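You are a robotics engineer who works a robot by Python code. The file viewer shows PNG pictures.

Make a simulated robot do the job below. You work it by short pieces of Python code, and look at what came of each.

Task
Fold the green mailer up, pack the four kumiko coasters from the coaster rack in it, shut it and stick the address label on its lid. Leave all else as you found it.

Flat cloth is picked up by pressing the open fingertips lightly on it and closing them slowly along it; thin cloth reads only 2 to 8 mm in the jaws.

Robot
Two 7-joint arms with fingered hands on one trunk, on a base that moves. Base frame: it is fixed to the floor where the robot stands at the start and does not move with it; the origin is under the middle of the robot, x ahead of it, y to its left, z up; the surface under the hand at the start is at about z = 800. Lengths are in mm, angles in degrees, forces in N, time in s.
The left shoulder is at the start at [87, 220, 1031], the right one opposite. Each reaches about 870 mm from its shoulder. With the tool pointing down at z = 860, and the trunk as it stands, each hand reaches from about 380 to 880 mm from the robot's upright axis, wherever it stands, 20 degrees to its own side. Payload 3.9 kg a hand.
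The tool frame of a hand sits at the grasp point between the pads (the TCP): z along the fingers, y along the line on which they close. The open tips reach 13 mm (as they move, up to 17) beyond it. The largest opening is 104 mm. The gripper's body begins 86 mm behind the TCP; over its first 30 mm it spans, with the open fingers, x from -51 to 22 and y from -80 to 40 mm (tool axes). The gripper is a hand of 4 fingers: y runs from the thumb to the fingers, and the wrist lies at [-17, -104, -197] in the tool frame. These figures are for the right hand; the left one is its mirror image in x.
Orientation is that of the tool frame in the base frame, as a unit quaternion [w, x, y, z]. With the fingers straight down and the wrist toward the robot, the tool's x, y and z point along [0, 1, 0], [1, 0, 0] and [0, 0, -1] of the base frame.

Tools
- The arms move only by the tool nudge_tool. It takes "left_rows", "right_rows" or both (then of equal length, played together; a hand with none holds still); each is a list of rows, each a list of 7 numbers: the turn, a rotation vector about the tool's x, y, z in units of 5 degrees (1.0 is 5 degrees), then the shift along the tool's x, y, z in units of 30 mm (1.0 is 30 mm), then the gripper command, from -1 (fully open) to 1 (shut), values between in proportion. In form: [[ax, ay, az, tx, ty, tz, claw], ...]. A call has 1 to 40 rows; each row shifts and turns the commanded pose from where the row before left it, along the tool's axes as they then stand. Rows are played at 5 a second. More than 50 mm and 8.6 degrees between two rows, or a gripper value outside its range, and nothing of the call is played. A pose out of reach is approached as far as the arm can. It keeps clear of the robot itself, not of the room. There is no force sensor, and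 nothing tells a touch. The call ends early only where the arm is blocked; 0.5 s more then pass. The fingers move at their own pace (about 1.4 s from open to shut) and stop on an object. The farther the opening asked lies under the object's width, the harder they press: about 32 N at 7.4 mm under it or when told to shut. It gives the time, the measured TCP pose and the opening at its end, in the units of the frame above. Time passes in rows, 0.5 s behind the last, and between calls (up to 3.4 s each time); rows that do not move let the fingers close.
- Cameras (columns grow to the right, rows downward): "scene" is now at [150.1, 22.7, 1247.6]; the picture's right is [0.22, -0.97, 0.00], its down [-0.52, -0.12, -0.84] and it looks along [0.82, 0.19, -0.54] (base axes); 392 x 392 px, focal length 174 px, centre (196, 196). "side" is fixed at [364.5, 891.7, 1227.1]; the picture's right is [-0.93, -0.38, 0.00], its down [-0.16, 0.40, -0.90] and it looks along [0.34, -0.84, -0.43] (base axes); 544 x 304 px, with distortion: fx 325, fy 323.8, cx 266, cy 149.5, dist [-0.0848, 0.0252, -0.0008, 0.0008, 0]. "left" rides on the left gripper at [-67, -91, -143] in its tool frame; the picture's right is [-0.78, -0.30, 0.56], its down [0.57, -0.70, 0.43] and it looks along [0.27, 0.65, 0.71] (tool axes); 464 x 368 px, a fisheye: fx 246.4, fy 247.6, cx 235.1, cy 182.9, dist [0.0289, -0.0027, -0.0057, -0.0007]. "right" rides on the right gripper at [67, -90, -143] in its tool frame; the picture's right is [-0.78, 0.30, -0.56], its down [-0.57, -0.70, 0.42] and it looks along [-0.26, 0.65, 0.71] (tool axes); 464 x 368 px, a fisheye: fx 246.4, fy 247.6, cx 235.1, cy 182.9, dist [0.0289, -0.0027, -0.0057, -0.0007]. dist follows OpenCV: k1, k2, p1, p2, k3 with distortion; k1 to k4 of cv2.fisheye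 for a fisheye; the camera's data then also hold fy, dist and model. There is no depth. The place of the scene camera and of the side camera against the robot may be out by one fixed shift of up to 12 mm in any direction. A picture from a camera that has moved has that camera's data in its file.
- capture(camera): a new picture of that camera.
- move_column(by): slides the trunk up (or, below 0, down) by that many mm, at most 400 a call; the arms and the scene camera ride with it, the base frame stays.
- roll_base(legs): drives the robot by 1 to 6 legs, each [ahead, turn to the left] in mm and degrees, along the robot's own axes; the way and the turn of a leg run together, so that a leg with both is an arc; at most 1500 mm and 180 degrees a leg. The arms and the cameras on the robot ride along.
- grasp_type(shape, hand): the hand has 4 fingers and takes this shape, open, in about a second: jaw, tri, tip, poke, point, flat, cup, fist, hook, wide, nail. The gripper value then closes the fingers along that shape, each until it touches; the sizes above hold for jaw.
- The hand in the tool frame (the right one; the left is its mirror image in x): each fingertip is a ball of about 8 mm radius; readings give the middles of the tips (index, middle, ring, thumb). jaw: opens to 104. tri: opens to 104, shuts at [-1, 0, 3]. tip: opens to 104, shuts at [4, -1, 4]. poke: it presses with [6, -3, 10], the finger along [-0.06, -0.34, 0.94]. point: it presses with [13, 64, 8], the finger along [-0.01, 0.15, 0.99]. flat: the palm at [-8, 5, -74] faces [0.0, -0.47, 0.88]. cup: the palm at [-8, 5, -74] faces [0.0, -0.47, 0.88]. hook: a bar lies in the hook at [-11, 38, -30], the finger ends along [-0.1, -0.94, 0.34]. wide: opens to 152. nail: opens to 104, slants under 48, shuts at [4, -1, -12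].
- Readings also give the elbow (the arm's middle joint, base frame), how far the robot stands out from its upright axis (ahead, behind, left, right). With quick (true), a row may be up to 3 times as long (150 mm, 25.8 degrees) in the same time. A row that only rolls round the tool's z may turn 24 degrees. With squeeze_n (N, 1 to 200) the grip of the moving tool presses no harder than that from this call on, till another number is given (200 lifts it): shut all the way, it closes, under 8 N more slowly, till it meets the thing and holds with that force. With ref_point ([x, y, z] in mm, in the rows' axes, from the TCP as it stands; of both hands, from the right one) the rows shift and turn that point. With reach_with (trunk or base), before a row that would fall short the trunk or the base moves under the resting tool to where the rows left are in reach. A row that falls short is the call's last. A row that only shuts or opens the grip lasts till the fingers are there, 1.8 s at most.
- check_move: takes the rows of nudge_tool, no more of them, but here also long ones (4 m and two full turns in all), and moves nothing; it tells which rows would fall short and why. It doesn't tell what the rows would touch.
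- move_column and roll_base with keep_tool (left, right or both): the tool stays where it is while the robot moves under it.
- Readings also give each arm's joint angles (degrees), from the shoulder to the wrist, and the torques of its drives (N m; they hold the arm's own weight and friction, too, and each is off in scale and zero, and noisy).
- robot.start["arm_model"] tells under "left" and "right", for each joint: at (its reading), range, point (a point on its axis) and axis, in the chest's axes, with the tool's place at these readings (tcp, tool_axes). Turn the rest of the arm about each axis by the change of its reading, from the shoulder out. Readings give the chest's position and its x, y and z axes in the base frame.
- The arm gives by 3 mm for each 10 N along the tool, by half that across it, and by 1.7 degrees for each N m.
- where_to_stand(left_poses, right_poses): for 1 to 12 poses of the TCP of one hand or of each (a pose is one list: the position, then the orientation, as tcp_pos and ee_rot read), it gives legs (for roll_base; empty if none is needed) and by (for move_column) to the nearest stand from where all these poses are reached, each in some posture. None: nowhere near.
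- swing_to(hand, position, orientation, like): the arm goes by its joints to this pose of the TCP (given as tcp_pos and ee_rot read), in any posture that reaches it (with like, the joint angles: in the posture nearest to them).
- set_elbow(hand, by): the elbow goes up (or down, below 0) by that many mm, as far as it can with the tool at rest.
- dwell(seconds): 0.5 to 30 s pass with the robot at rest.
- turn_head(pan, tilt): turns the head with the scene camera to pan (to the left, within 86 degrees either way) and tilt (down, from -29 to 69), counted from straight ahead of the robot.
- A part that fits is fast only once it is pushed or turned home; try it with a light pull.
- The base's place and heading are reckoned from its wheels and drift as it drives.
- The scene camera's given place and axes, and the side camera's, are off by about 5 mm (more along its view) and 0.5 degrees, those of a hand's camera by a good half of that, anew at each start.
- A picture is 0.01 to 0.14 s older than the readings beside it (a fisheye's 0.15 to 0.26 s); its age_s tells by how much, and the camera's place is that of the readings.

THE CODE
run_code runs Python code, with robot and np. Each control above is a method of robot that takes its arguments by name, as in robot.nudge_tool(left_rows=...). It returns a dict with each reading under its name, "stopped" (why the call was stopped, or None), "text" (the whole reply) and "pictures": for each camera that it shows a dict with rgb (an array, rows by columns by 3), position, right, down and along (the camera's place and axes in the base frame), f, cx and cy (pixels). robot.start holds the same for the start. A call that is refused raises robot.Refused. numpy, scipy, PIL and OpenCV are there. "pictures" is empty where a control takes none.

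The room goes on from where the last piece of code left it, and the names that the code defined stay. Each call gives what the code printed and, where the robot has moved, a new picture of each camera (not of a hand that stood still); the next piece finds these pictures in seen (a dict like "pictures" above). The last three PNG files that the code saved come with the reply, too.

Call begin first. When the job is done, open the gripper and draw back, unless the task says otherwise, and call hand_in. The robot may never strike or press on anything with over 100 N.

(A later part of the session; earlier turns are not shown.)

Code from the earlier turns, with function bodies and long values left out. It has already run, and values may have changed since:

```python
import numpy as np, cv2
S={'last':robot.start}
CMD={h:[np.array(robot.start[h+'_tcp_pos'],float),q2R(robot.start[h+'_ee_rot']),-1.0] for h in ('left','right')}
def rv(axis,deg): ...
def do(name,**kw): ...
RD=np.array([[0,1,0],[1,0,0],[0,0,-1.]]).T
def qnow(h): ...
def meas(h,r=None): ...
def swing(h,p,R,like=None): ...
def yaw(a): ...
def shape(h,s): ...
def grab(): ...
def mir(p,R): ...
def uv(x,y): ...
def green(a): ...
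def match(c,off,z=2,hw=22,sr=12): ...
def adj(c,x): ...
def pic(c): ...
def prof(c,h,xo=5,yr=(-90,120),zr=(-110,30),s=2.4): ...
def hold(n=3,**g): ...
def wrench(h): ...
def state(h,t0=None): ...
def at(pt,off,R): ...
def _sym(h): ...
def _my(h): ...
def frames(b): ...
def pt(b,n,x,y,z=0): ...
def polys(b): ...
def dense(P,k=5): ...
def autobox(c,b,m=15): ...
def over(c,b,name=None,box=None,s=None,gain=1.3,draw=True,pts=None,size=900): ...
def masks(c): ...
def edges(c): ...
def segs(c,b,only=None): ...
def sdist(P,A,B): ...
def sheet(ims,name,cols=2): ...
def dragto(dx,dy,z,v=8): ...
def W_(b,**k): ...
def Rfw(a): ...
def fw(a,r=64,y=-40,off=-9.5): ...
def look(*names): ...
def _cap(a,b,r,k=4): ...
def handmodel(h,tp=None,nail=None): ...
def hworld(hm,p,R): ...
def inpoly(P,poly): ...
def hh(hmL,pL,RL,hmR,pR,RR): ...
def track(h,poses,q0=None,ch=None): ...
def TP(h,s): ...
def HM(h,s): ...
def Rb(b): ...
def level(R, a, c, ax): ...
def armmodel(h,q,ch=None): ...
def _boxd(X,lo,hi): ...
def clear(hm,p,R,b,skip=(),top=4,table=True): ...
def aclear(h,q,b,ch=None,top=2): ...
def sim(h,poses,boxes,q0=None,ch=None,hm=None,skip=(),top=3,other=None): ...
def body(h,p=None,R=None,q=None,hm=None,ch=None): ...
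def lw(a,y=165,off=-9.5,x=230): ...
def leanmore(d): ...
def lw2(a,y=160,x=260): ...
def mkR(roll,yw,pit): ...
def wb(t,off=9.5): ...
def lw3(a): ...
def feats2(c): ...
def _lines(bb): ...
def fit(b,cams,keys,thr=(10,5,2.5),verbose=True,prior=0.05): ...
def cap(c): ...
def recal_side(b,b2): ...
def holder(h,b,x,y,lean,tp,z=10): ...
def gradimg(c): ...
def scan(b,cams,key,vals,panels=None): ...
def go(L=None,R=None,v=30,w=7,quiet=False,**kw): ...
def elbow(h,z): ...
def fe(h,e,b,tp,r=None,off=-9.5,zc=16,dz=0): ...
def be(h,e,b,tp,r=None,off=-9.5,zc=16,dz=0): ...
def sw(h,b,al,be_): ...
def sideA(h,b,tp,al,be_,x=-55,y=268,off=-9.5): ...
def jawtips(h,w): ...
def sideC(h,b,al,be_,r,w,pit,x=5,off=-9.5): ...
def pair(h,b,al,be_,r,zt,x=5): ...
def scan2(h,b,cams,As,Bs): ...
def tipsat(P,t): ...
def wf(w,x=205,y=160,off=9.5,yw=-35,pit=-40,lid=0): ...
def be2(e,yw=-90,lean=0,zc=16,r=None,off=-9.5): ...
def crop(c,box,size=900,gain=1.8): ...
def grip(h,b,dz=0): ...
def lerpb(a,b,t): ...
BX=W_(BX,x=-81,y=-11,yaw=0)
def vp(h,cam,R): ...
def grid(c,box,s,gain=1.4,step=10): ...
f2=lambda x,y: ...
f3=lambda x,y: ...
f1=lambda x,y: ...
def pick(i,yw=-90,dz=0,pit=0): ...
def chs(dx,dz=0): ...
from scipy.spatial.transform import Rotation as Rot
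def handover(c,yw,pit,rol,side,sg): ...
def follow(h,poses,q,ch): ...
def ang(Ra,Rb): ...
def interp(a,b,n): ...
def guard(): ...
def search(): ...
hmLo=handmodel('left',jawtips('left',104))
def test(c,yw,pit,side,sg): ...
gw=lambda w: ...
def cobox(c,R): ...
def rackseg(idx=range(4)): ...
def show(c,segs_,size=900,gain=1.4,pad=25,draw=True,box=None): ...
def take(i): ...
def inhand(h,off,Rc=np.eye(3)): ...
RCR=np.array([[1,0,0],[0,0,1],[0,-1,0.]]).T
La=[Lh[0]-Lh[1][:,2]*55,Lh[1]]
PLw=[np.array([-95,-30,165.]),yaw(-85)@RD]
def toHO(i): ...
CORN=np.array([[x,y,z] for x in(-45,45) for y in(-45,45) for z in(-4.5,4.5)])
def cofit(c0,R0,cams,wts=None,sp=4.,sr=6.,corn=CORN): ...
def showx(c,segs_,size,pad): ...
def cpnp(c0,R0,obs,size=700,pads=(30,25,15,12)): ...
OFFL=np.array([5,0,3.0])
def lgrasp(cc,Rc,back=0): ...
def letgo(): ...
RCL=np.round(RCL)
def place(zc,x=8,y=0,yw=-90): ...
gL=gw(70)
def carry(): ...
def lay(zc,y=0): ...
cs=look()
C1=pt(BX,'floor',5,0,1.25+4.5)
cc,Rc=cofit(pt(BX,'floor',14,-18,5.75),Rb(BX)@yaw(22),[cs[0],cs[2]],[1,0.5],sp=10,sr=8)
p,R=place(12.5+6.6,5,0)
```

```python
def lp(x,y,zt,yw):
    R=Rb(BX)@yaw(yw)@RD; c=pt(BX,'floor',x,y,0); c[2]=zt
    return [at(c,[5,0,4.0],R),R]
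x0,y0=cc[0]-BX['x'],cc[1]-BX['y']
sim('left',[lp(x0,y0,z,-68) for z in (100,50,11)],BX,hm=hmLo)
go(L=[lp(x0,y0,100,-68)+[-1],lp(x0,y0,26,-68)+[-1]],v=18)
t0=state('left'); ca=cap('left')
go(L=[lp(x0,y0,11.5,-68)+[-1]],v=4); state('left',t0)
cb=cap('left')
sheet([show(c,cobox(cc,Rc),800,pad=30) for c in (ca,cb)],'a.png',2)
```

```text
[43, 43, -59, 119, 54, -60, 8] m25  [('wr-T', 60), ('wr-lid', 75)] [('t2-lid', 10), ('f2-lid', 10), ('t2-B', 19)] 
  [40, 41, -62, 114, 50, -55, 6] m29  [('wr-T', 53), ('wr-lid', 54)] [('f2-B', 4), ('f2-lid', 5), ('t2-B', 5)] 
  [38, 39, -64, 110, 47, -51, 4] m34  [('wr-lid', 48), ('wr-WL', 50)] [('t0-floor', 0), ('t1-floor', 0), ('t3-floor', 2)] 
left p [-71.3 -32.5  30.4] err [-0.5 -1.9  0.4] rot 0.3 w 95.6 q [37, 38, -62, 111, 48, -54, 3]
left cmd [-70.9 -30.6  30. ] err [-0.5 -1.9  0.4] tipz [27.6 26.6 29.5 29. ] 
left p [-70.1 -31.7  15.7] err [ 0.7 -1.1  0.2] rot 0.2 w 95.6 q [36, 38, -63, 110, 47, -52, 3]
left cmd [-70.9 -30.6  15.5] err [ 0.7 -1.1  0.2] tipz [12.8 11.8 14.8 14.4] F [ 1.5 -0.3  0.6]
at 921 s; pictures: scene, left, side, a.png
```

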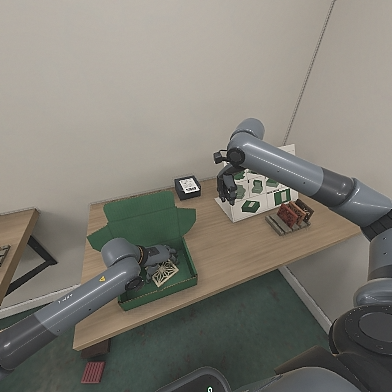

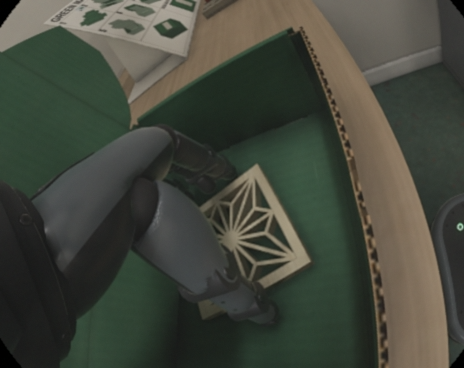

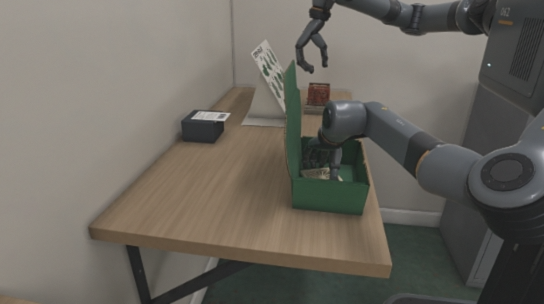

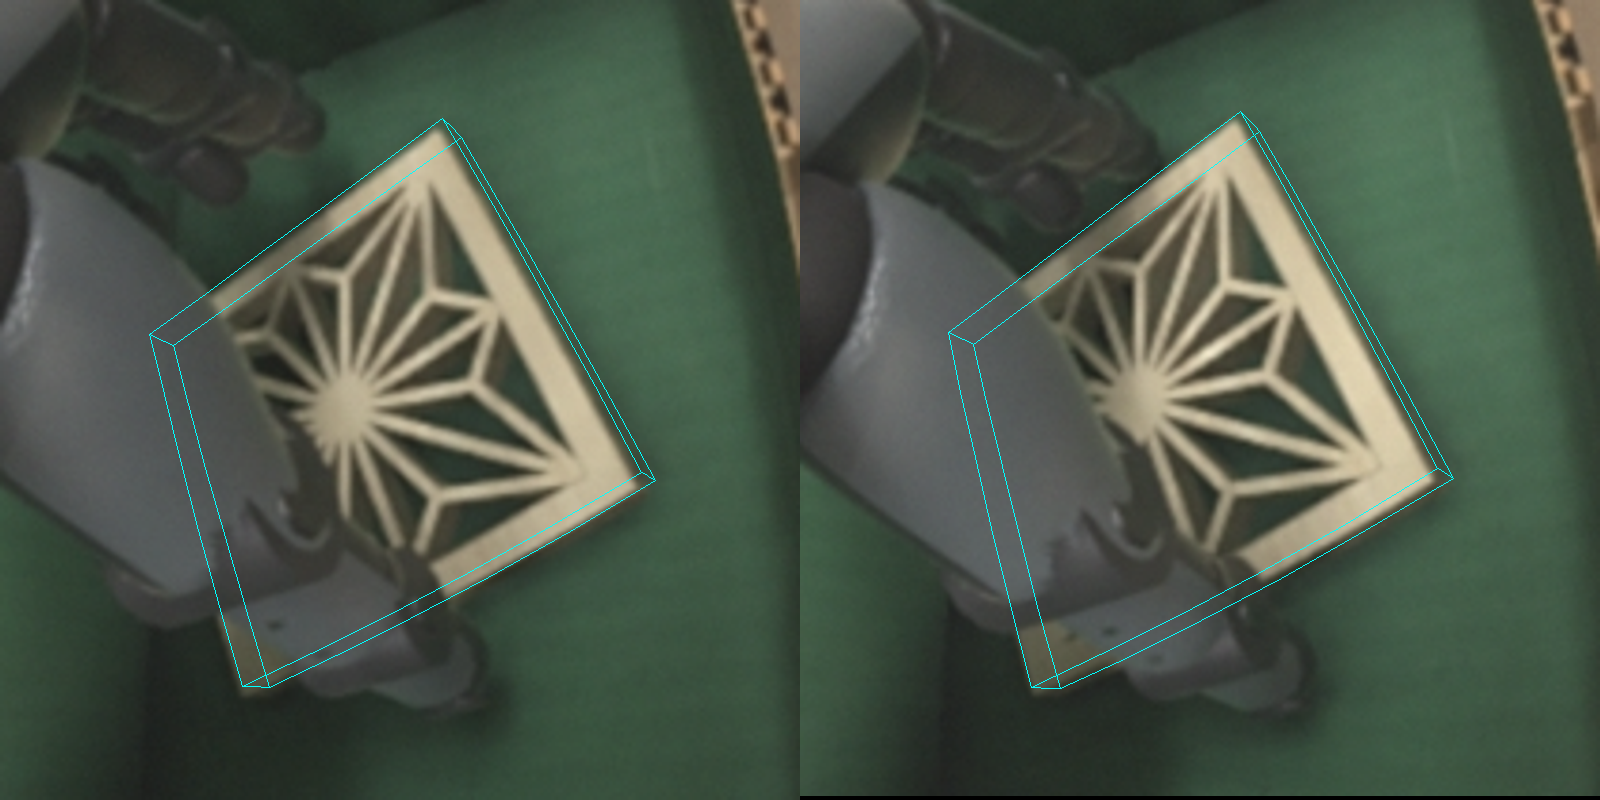

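```python
go(L=[lp(x0,y0,10.0,-68)+[-1]],v=4); state('left',t0)
hold(6,left=gw(80),squeeze_n=4)
go(L=[lp(5,0,10.0,-90)+[gw(80)]],v=4,w=3); state('left',t0); print(S['last']['left_fingertips'])
hold(3,left=-1)
go(L=[lp(5,0,30,-90)+[-1]],v=8,quiet=True)
go(L=[lp(0,0,115,-90)+[-1],PLw+[-1]],v=20)
cs=look()
cc,Rc=cofit(pt(BX,'floor',5,0,5.75),Rb(BX),[cs[0],cs[2]],[1,0.5],sp=8,sr=8)
sheet([show(c,cobox(cc,Rc),700,pad=p_) for c,p_ in zip([cs[0],cs[2]],(40,25))],'a.png',2)
```

```text
left p [-70.6 -31.5  15.2] err [ 0.3 -0.9  1.2] rot 0.3 w 95.6 q [36, 38, -63, 110, 47, -52, 3]
left cmd [-70.9 -30.6  14. ] err [ 0.3 -0.9  1.2] tipz [12.5 11.9 14.6 13.6] F [-1.2  1.4  0.6]
left w 88.6 [[-11.9, 54.1, 4.5], [11.5, 55.6, 4.0], [34.0, 51.8, 0.3], [0.0, -50.4, 3.1]]
left p [-80.4 -12.6  14.7] err [ 0.6 -1.6  0.7] rot 0.5 w 89.4 q [43, 42, -65, 108, 73, -52, -28]
left cmd [-81. -11.  14.] err [ 0.6 -1.6  0.7] tipz [10.6 11.5 14.9 11.2] F [ 1.8  3.1 -2.2]
[[-11.9, 54.1, 4.5], [10.6, 55.9, 3.7], [34.0, 51.8, 0.3], [0.0, -50.4, 3.1]]
left w 99.9 [[-12.5, 58.0, 2.7], [11.6, 60.0, 3.4], [34.4, 59.8, -0.2], [-0.3, -59.8, 1.2]]
left p [-94.6 -29.4 164.7] err [ 0.4  0.6 -0.3] rot 0.4 w 99.8 q [52, 47, -55, 123, 76, -63, -8]
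cofit [ 1.3 -1.6  0.2 -0.4  1.3 -0.5] -1.33
at 933 s; pictures: scene, left, side, a.png
```

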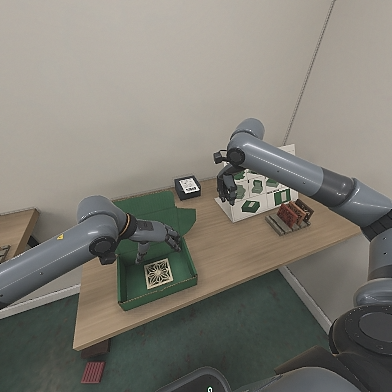

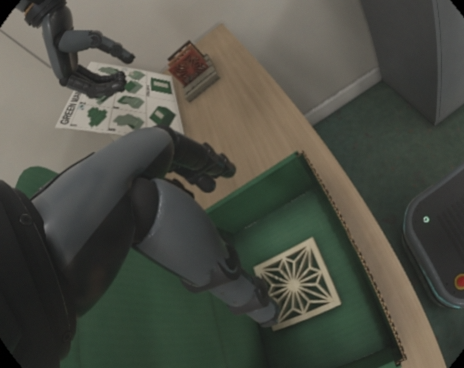

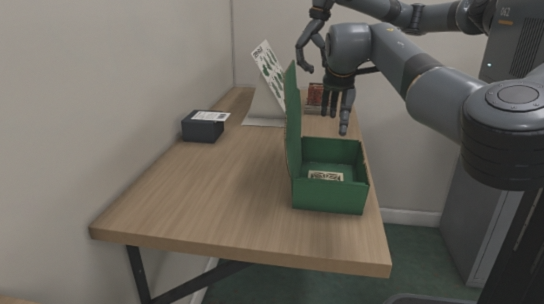

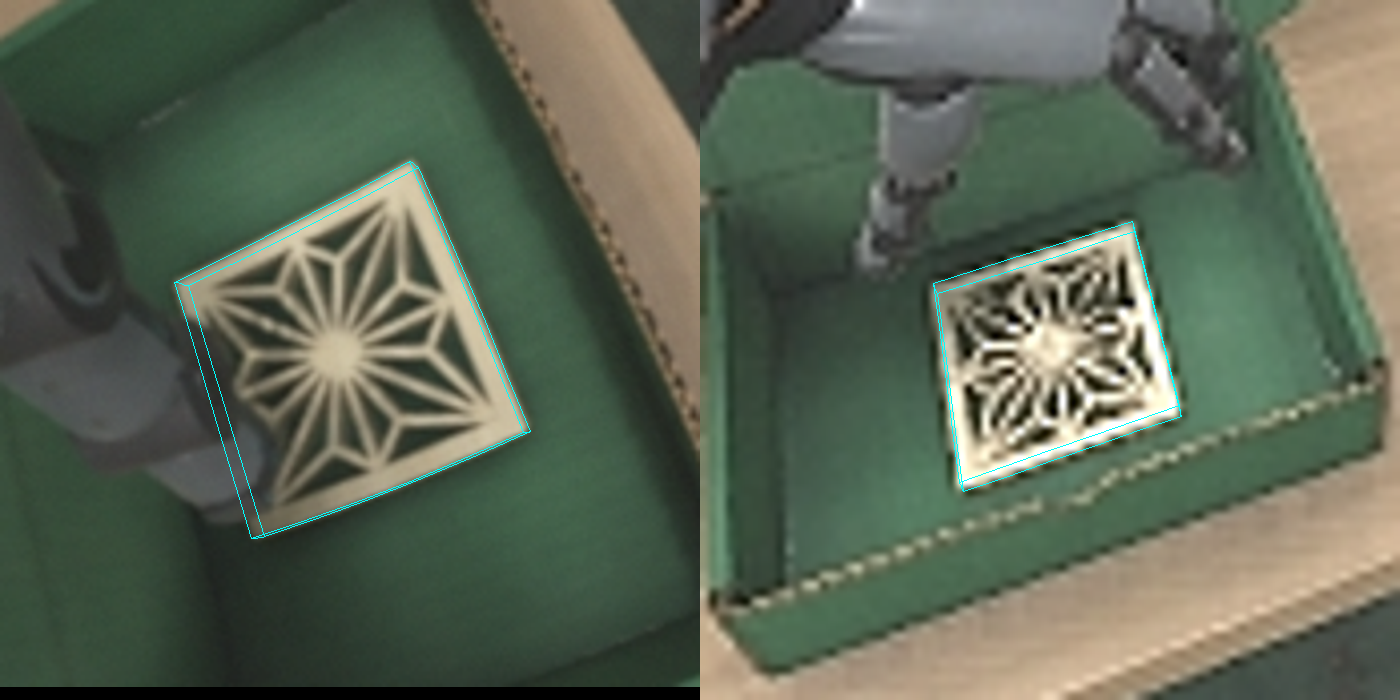

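```python
def topick(i):
    p,R,g=CMD['right']; P0=pick(i,-90,110)
    return [[p+(P0[0]-p)*s+[10*np.sin(np.pi*s),0,0],yaw(-90*s)@rv([0,1,0],25*(1-s))@RD,gw(24)] for s in (0.25,0.5,0.75,1)]
def fetch(i):
    go(R=topick(i),v=25,w=7)
    c=take(i)
    go(L=[La+[-1]],v=22,w=6)
    go(R=toHO(i),v=20,w=6)
    return c
c6=fetch(1)
cs=look()
def nominal():
    p,R=meas('right'); return p+R@[-6.3,-2,29.8],R@RCR@Rot.from_rotvec([0,4.5,0],degrees=True).as_matrix()
cc,Rc=nominal()
sheet([show(c,cobox(cc,Rc),700,pad=p_,gain=1.7) for c,p_ in zip(cs,(30,25,15,12))],'a.png',2)
```

```text
right p [ -22.4 -615.3  188.9] err [-0.4 -0.6 -1.6] rot 0.3 w 23.0 q [21, 81, -26, 91, 47, -92, 102]
right p [ -23.4 -613.8   78.6] err [-1.4  0.9 -1.9] rot 0.4 w 23.0 q [18, 73, -31, 84, 39, -84, 105]
right w 0.9 [[8.2, 8.8, 5.4], [-10.7, 10.3, 4.2], [-30.1, 10.2, 1.5], [-0.4, -10.8, 3.3]]
grip pose err [-1.3  0.4 -1.5]
right p [ -22.8 -615.   191. ] err [-0.8 -0.3  0.5] rot 0.3 w 0.6 q [21, 82, -24, 91, 47, -93, 101]
[[8.2, 8.8, 5.4], [-10.7, 10.3, 4.2], [-30.0, 9.3, 0.7], [-0.4, -10.8, 3.3]]
left p [-127.5 -284.4  191.6] err [-1.5  0.6  1. ] rot 0.4 w 99.8 q [66, 2, -91, 99, -11, -71, 16]
right p [ -57.8 -277.6  198. ] err [-0.9 -0.6 -0.1] rot 0.1 w 1.3 q [30, 76, -26, 124, 75, -90, 48]
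at 952 s; pictures: scene, right, left, side, a.png
```

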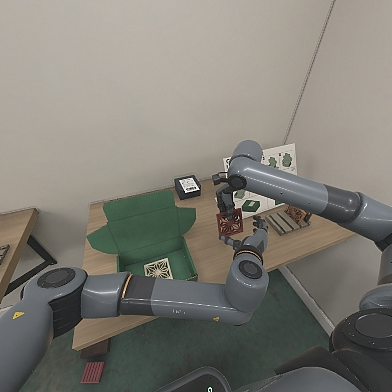

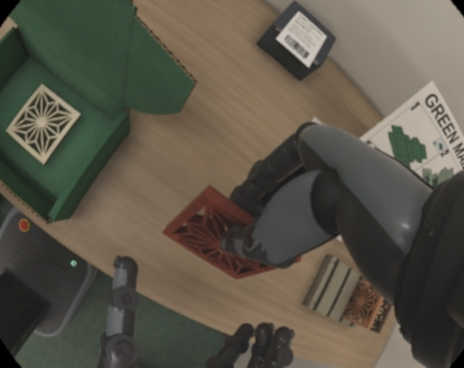

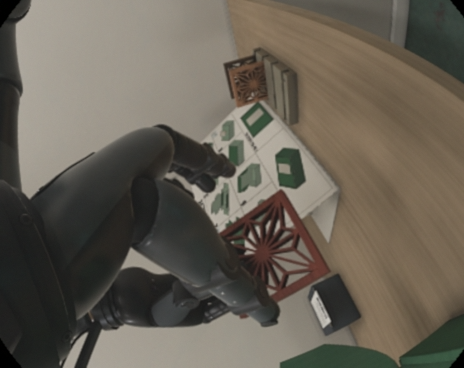

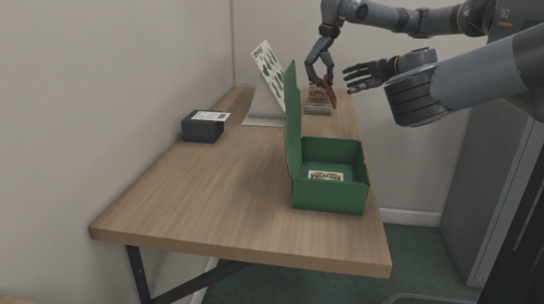

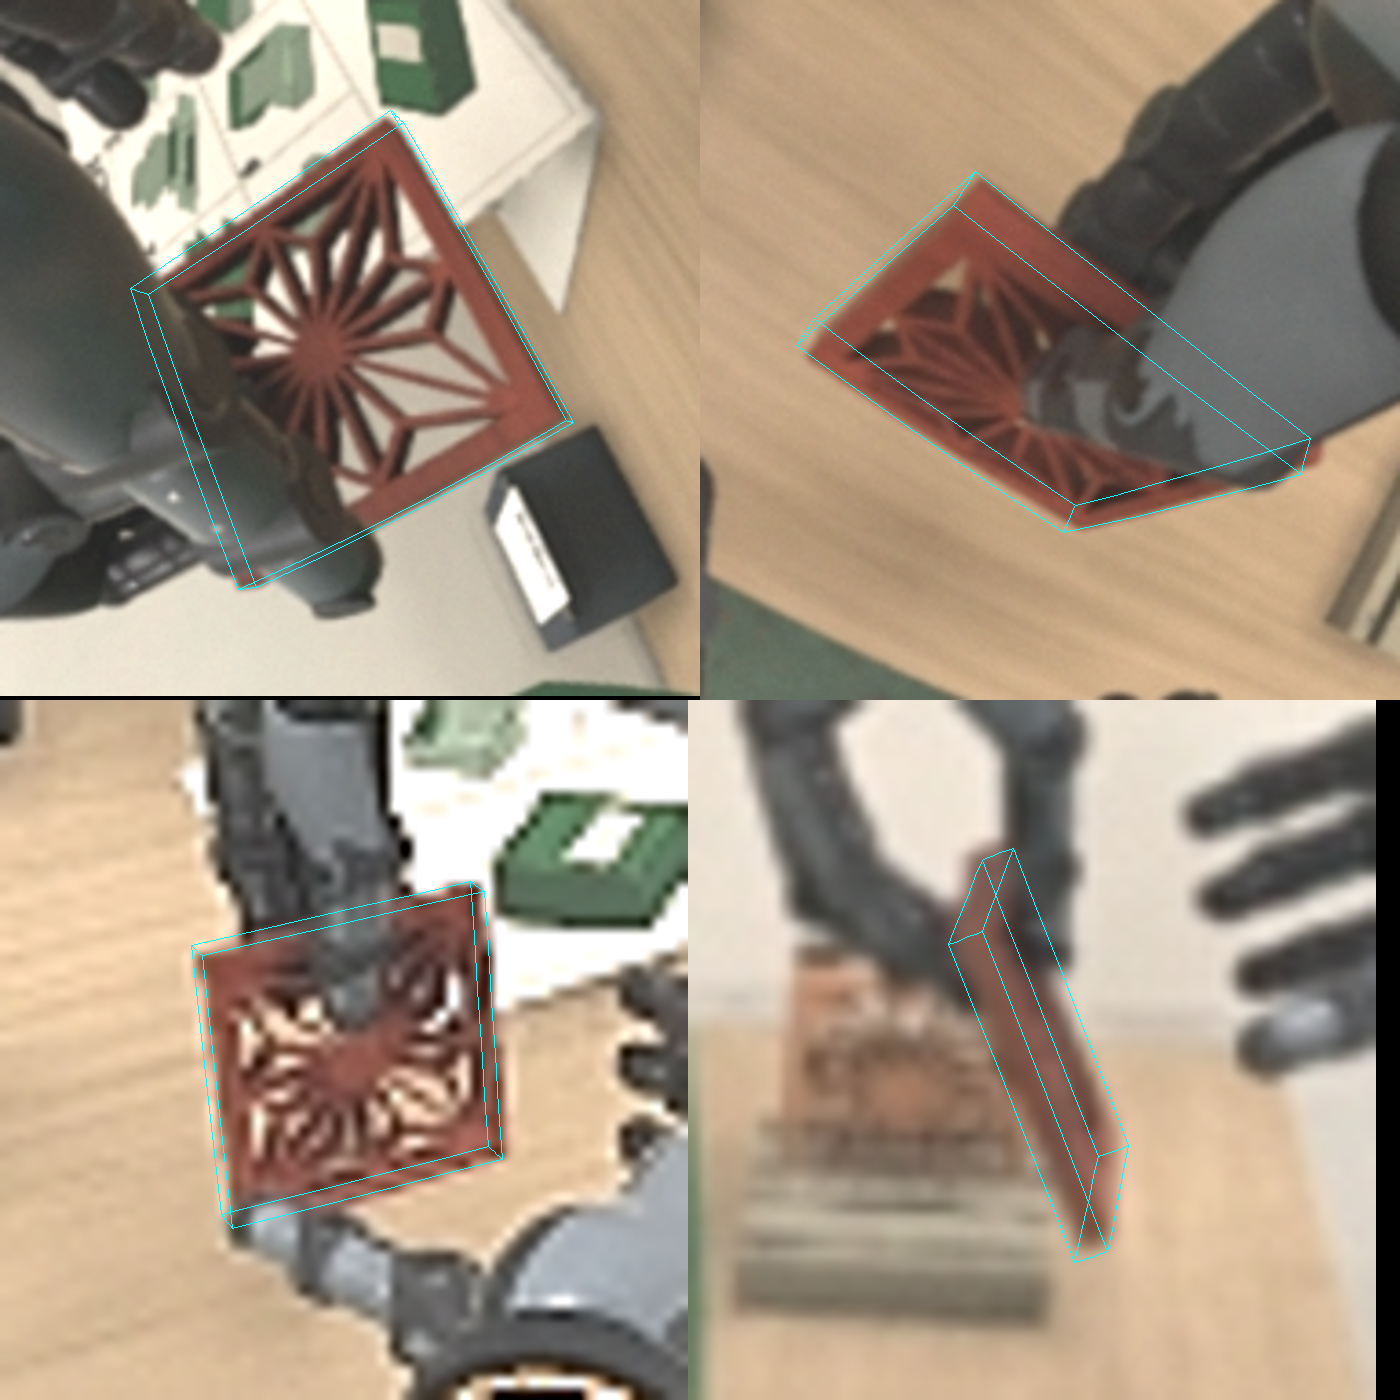

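```python
cc2,Rc2=cofit(cc,Rc,cs[:3],[1,1,0.4],sp=3,sr=4)
OFFL=np.array([6,0,0.0])
def receive(cc2,Rc2):
    go(L=[lgrasp(cc2,Rc2,25)+[-1],lgrasp(cc2,Rc2,0)+[-1]],v=9)
    hold(5,left=gL,squeeze_n=8)
    p,R=meas('left'); print('coaster in left',(R.T@(cc2-p)).round(1))
    w=S['last']['left_gripper_width']
    assert 84<w<95,w
    letgo()
receive(cc2,Rc2)
cs=look()
cc3,Rc3=cofit(*inhand('left',OFFL,RCL),cs[:2],[1,1],sp=3,sr=4)
sheet([show(c,cobox(cc3,Rc3),700,pad=p_,gain=1.7) for c,p_ in zip(cs,(30,25,15,12))],'a.png',2)
```

```text
cofit [-1.6 -1.  -0.8 -0.1 -2.2  0.5] -1.68
left p [ -75.3 -286.3  167.8] err [-1.7 -0.4  0.7] rot 0.1 w 99.8 q [66, 4, -91, 91, -13, -59, 19]
left w 87.3 [[-11.2, 51.2, 4.1], [10.6, 50.1, 4.4], [33.8, 50.5, -0.1], [0.0, -51.4, 2.2]]
coaster in left [5.5 0.1 0.6]
right w 24.8 [[8.8, 20.9, 4.6], [-10.9, 21.5, 4.2], [-31.7, 20.9, -0.1], [0.4, -21.4, 2.9]]
right p [ -27.7 -291.1  243.6] err [-1.9  0.9  0.2] rot 0.3 w 24.8 q [38, 74, -26, 116, 78, -95, 44]
88.1 [[-12.3, 51.7, 3.8], [11.1, 52.3, 4.3], [33.8, 50.5, -0.1], [-0.8, -51.4, 3.2]]
cofit [ 1.4  0.2 -0.3  1.7  0.6  1.6] -1.14
at 960 s; pictures: scene, right, left, side, a.png
```

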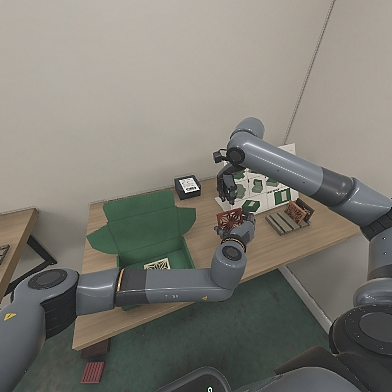

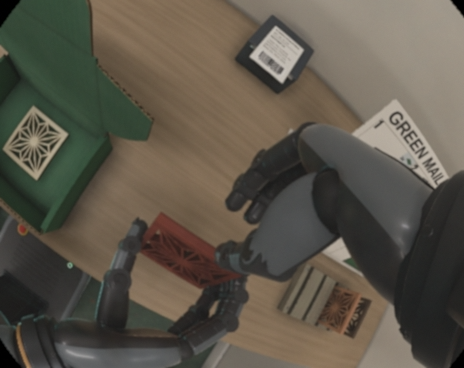

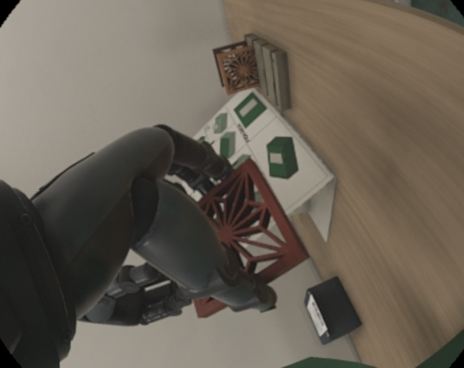

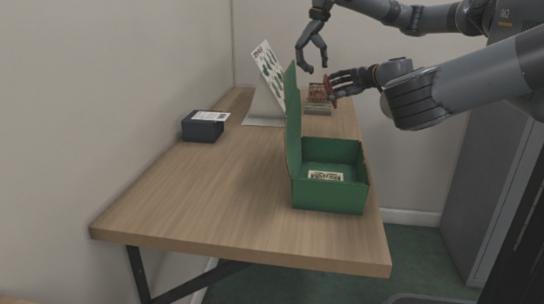

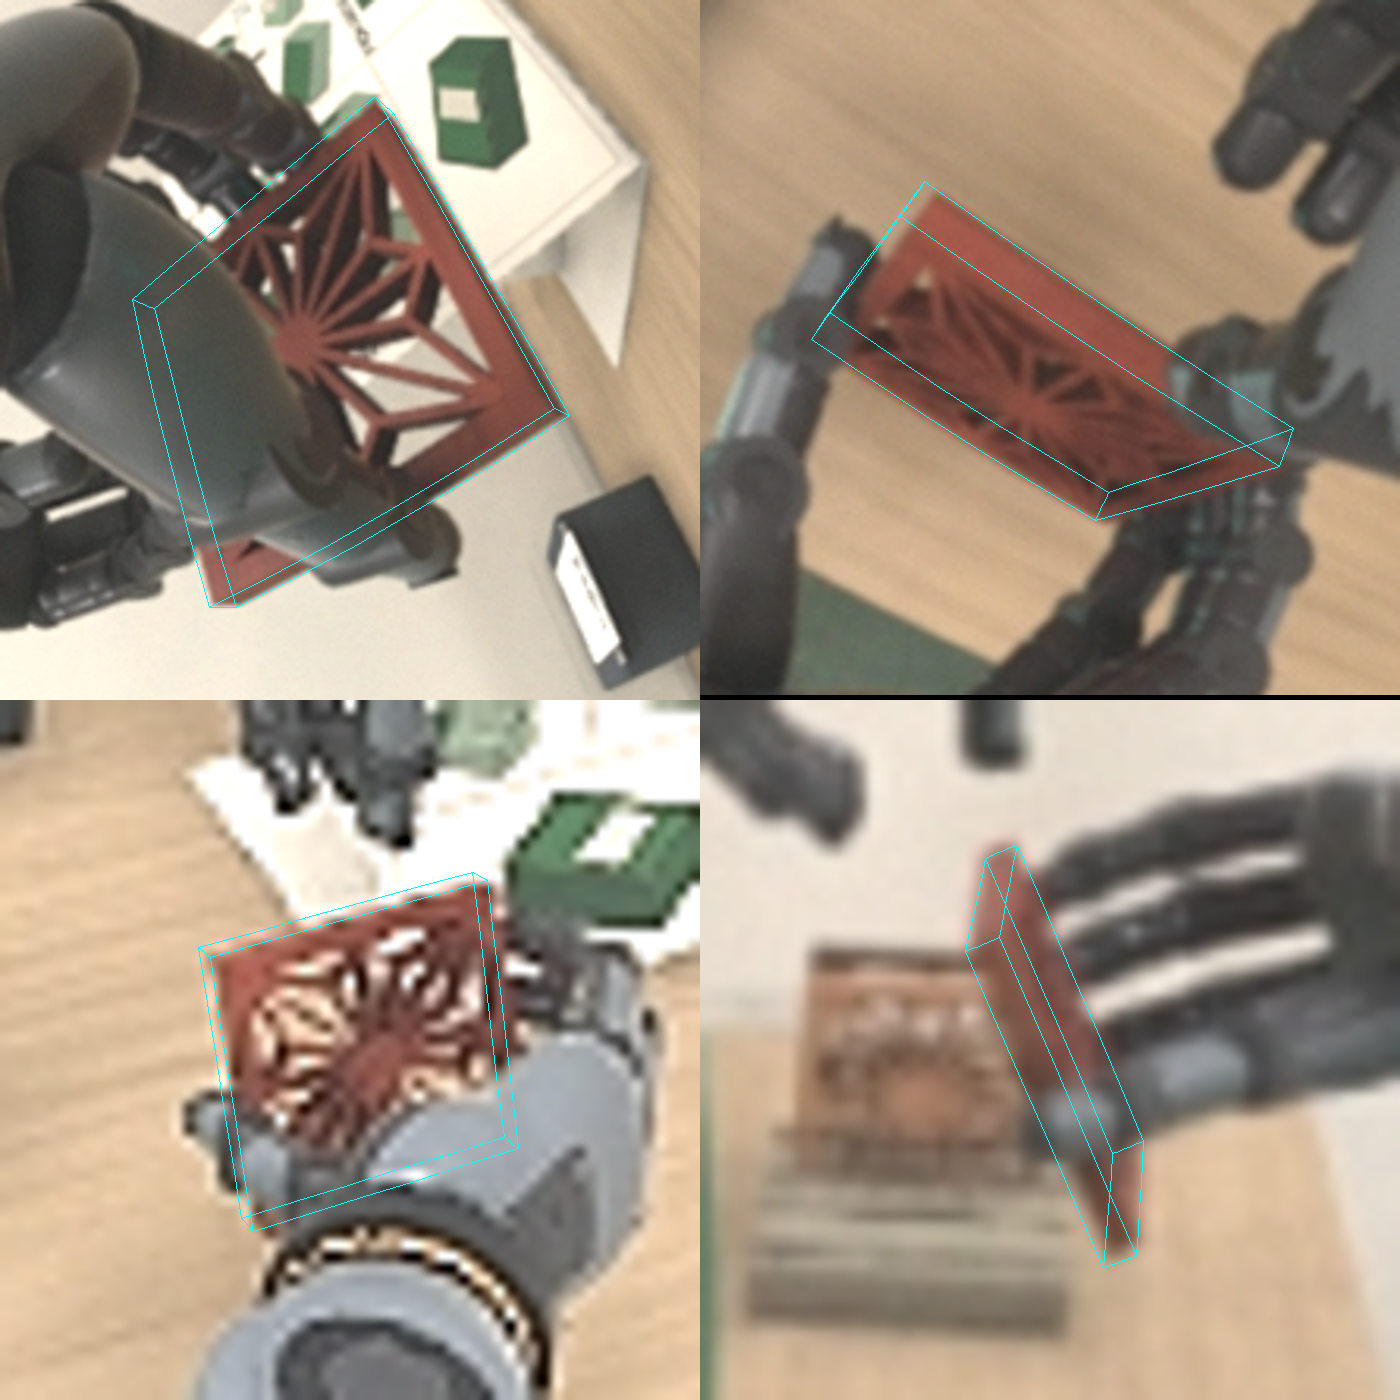

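```python
def carry(z):
    p,R,g=CMD['left']
    go(L=[[p-R[:,2]*45,R,g],[PLw[0],PLw[1],g],place(115,4,0)+[g],place(z,6,0)+[g]],v=17,w=5.5)
    print(S['last']['left_gripper_width'],S['last']['left_fingertips'])
carry(34)
cs=look()
cc3,Rc3=cofit(*inhand('left',OFFL,RCL),cs[:1],[1],sp=3,sr=4)
sheet([show(c,cobox(*inhand('left',OFFL,RCL)),700,pad=p_,gain=1.7) for c,p_ in zip([cs[0],cs[3]],(30,15))],'a.png',2)
```

```text
left p [-80.8 -12.   35.1] err [ 0.2 -1.   1.1] rot 0.3 w 86.4 q [49, 46, -68, 110, 77, -50, -25]
86.4 [[-12.3, 51.7, 3.8], [11.1, 52.3, 4.3], [34.0, 51.2, 0.7], [-0.8, -51.4, 3.2]]
cofit [ 0.   1.1 -1.   3.6 -0.7  1.5] -0.48
at 966 s; pictures: scene, left, side, a.png
```

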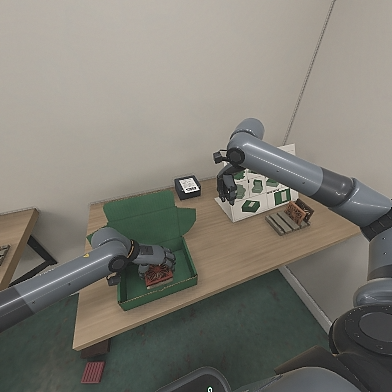

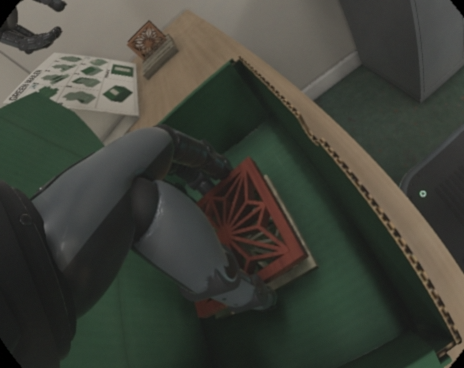

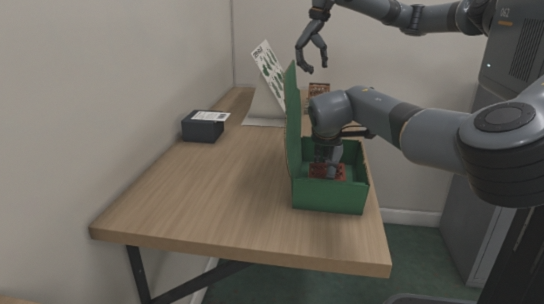

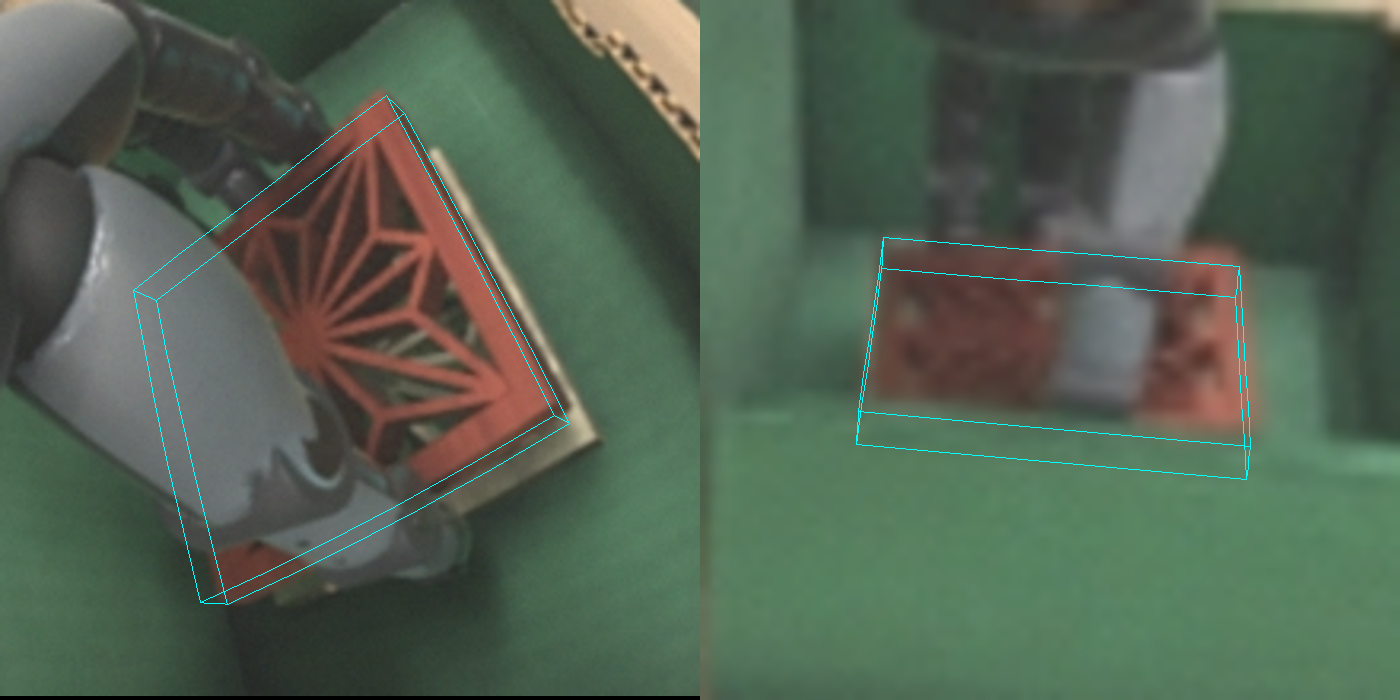

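```python
def lay(zc):
    t0=state('left')
    go(L=[place(zc,6,0)+[gL]],v=5,quiet=True); state('left',t0); print(S['last']['left_gripper_width'],S['last']['left_fingertips'])
    hold(3,left=-1)
    go(L=[place(zc+20,6,0)+[-1]],v=8,quiet=True)
    go(L=[place(115,0,0)+[-1],PLw+[-1]],v=20)
lay(19.5)
cs=look()
cc,Rc=cofit(pt(BX,'floor',6,-1,5.75+9),Rb(BX),[cs[0],cs[2]],[1,0.5],sp=8,sr=8)
sheet([show(c,cobox(cc,Rc),600,pad=p_) for c,p_ in zip([cs[0],cs[2],cs[3]],(40,25,20))],'a.png',3)
```

```text
left cmd [-81. -11.  34.] err [ 0.4 -0.9  0.8] tipz [31.1 30.6 34.1 31.5] 
left cmd [-81.  -11.   19.5] err [-0.9 -0.6 -0.7] tipz [15.1 14.6 18.1 15.5] F [-0.4  0.5 -1.3]
86.5 [[-12.3, 51.7, 3.8], [11.1, 52.3, 4.3], [34.0, 51.2, 0.7], [-0.8, -51.4, 3.2]]
left w 96.8 [[-11.3, 59.4, 3.5], [10.8, 60.1, 4.0], [35.0, 60.1, 1.2], [-0.2, -59.9, 1.0]]
left p [-97.3 -32.1 166.9] err [-2.3 -2.1  1.9] rot 0.2 w 96.8 q [56, 50, -60, 124, 78, -59, -6]
cofit [ 1.2 -0.4  0.7 -1.8  1.7  0.2] -1.02
at 980 s; pictures: scene, left, side, a.png
```

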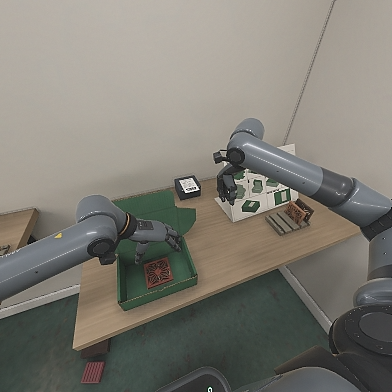

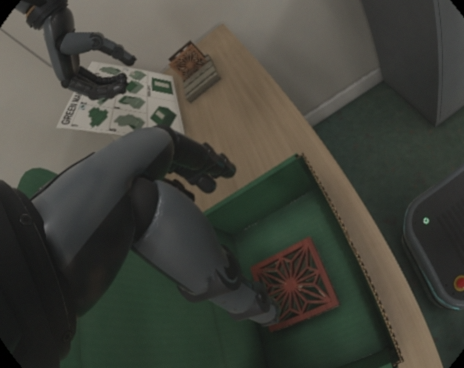

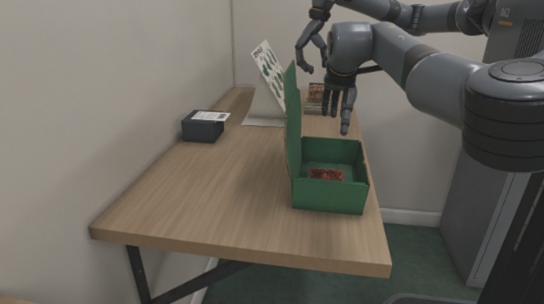

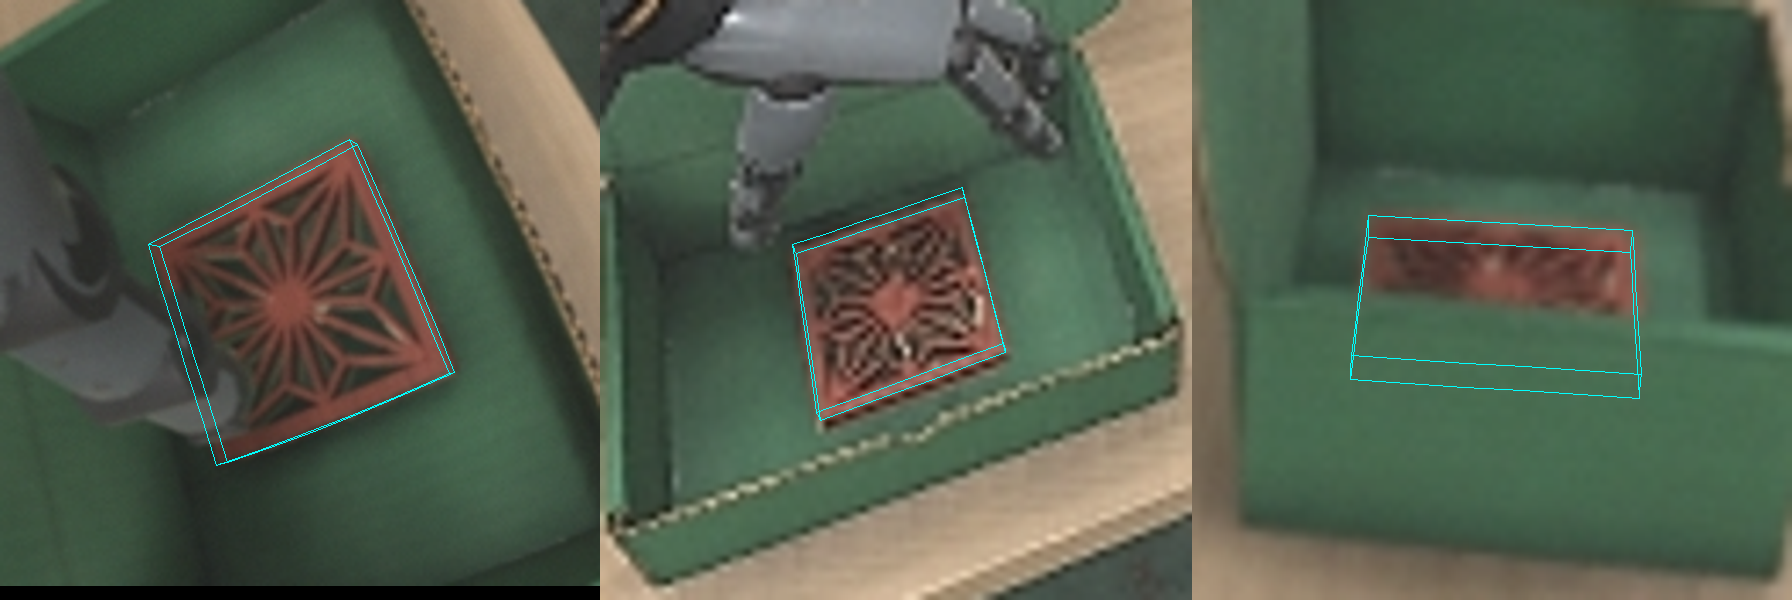

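```python
guard()
r=do('set_elbow',hand='left',by=-40); print(qnow('left'))
c6=fetch(2)
cs=look()
def nominal():
    p,R=meas('right'); return p+R@[-7,-1.6,29.4],R@RCR@Rot.from_rotvec([0,3.3,0],degrees=True).as_matrix()
cc,Rc=nominal()
cc2,Rc2=cofit(cc,Rc,cs[:3],[1,1,0.4],sp=3,sr=4)
sheet([show(c,cobox(cc2,Rc2),700,pad=p_,gain=1.7) for c,p_ in zip(cs,(30,25,15,12))],'a.png',2)
```

```text
[ 49.1  45.6 -52.7 123.4  74.1 -65.9  -7.8]
right p [ -20.1 -659.8  189.3] err [ 0.9  0.  -1.2] rot 0.1 w 23.5 q [24, 81, -26, 82, 47, -89, 95]
right p [ -22.6 -659.6   79.1] err [-1.6  0.2 -1.4] rot 0.1 w 23.4 q [21, 72, -32, 75, 40, -79, 100]
right w 4.6 [[8.0, 8.5, 4.5], [-11.7, 10.1, 4.2], [-29.5, 9.1, 0.4], [-0.1, -10.9, 3.4]]
grip pose err [-1.6  0.2 -1.6]
right p [ -21.9 -661.   190.1] err [-0.9 -1.2 -0.4] rot 0.1 w 4.4 q [24, 81, -26, 82, 47, -88, 95]
[[7.7, 9.4, 4.3], [-11.0, 8.1, 4.2], [-30.5, 7.1, 0.2], [1.1, -11.2, 2.6]]
left p [-127.9 -285.5  193.6] err [-1.8 -0.5  3. ] rot 0.4 w 96.8 q [64, 1, -90, 99, -11, -71, 15]
right p [ -57.5 -276.3  199.1] err [-0.6  0.7  1. ] rot 0.7 w 4.2 q [29, 77, -26, 124, 75, -89, 48]
cofit [ 0.2  0.7 -1.7 -0.2 -0.9  0.9] -1.36
at 1008 s; pictures: scene, right, left, side, a.png
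```

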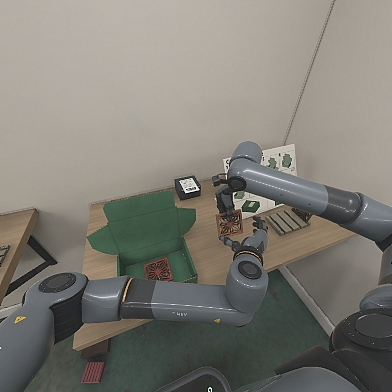

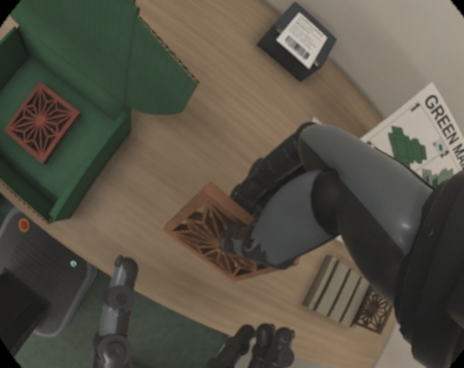

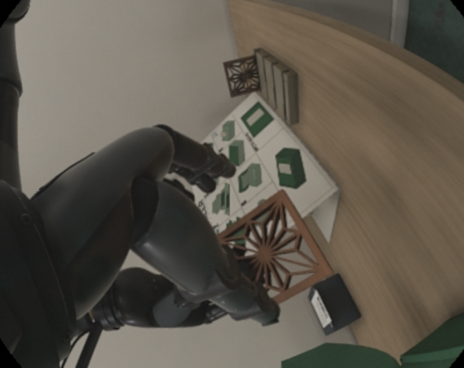

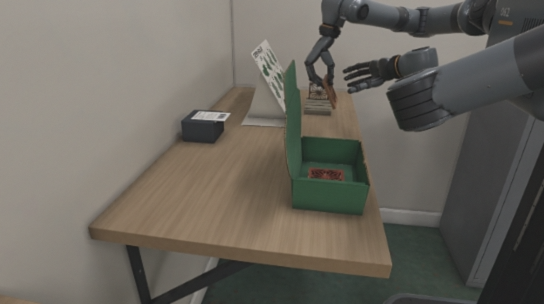

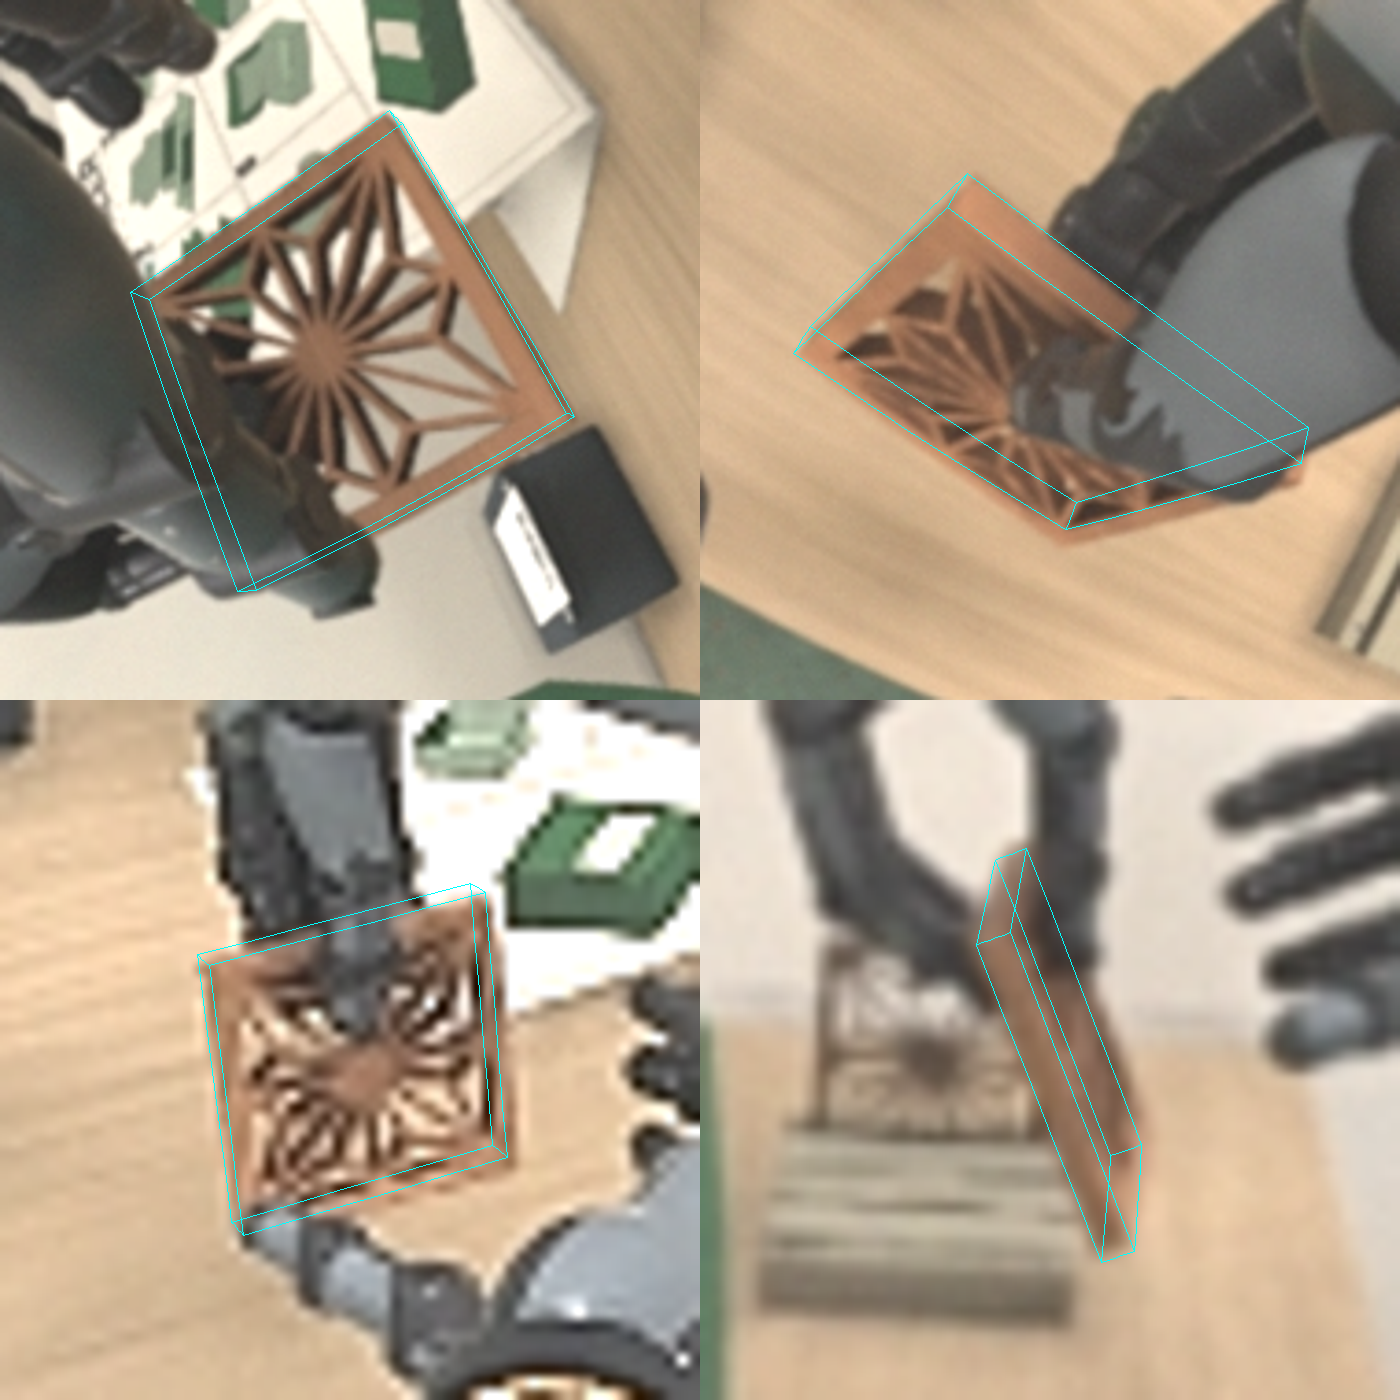

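```python
cc2,Rc2=cpnp(cc2,Rc2,[(1,(268,176)),(1,(97,354)),(1,(367,546)),(1,(602,483)),(0,(389,111)),(0,(576,421))])
receive(cc2,Rc2)
cs=look()
cc3,Rc3=cofit(*inhand('left',OFFL,RCL),cs[:2],[1,1],sp=3,sr=4)
sheet([show(c,cobox(*inhand('left',OFFL,RCL)),600,pad=p_,gain=1.7) for c,p_ in zip(cs[:2]+cs[3:],(30,25,12))],'a.png',3)
```

```text
pnp [-0.2 -0.5  2.1 -0.8  2.2 -0.1] [np.int32(4), np.int32(7), np.int32(3), np.int32(1), np.int32(3), np.int32(6)] [ 0.3  0.2 -0.6 -0.6 -1.2 -1.8 -1.  -0.4 -1.5 -1.1 -1.2 -1. ]
left p [ -77.6 -284.2  168.1] err [-2.3 -0.6  0.2] rot 0.3 w 96.8 q [63, 6, -90, 92, -16, -56, 19]
left w 84.5 [[-12.1, 50.7, 3.6], [10.9, 51.6, 4.5], [34.2, 50.6, 0.5], [-0.7, -51.0, 2.2]]
coaster in left [ 6.7 -0.3  1.5]
right w 25.4 [[9.1, 21.0, 3.8], [-10.3, 21.0, 4.1], [-31.0, 21.2, -0.6], [0.4, -21.9, 3.2]]
right p [ -25.4 -291.   242.6] err [ 0.4  1.  -0.8] rot 0.2 w 25.4 q [38, 74, -26, 116, 78, -95, 44]
84.2 [[-12.1, 50.7, 3.6], [10.9, 51.6, 4.5], [34.2, 50.6, 0.5], [-0.2, -51.0, 2.6]]
cofit [-0.4 -1.7 -3.3 -0.   2.6  0.1] -0.98
at 1018 s; pictures: scene, right, left, side, a.png
```

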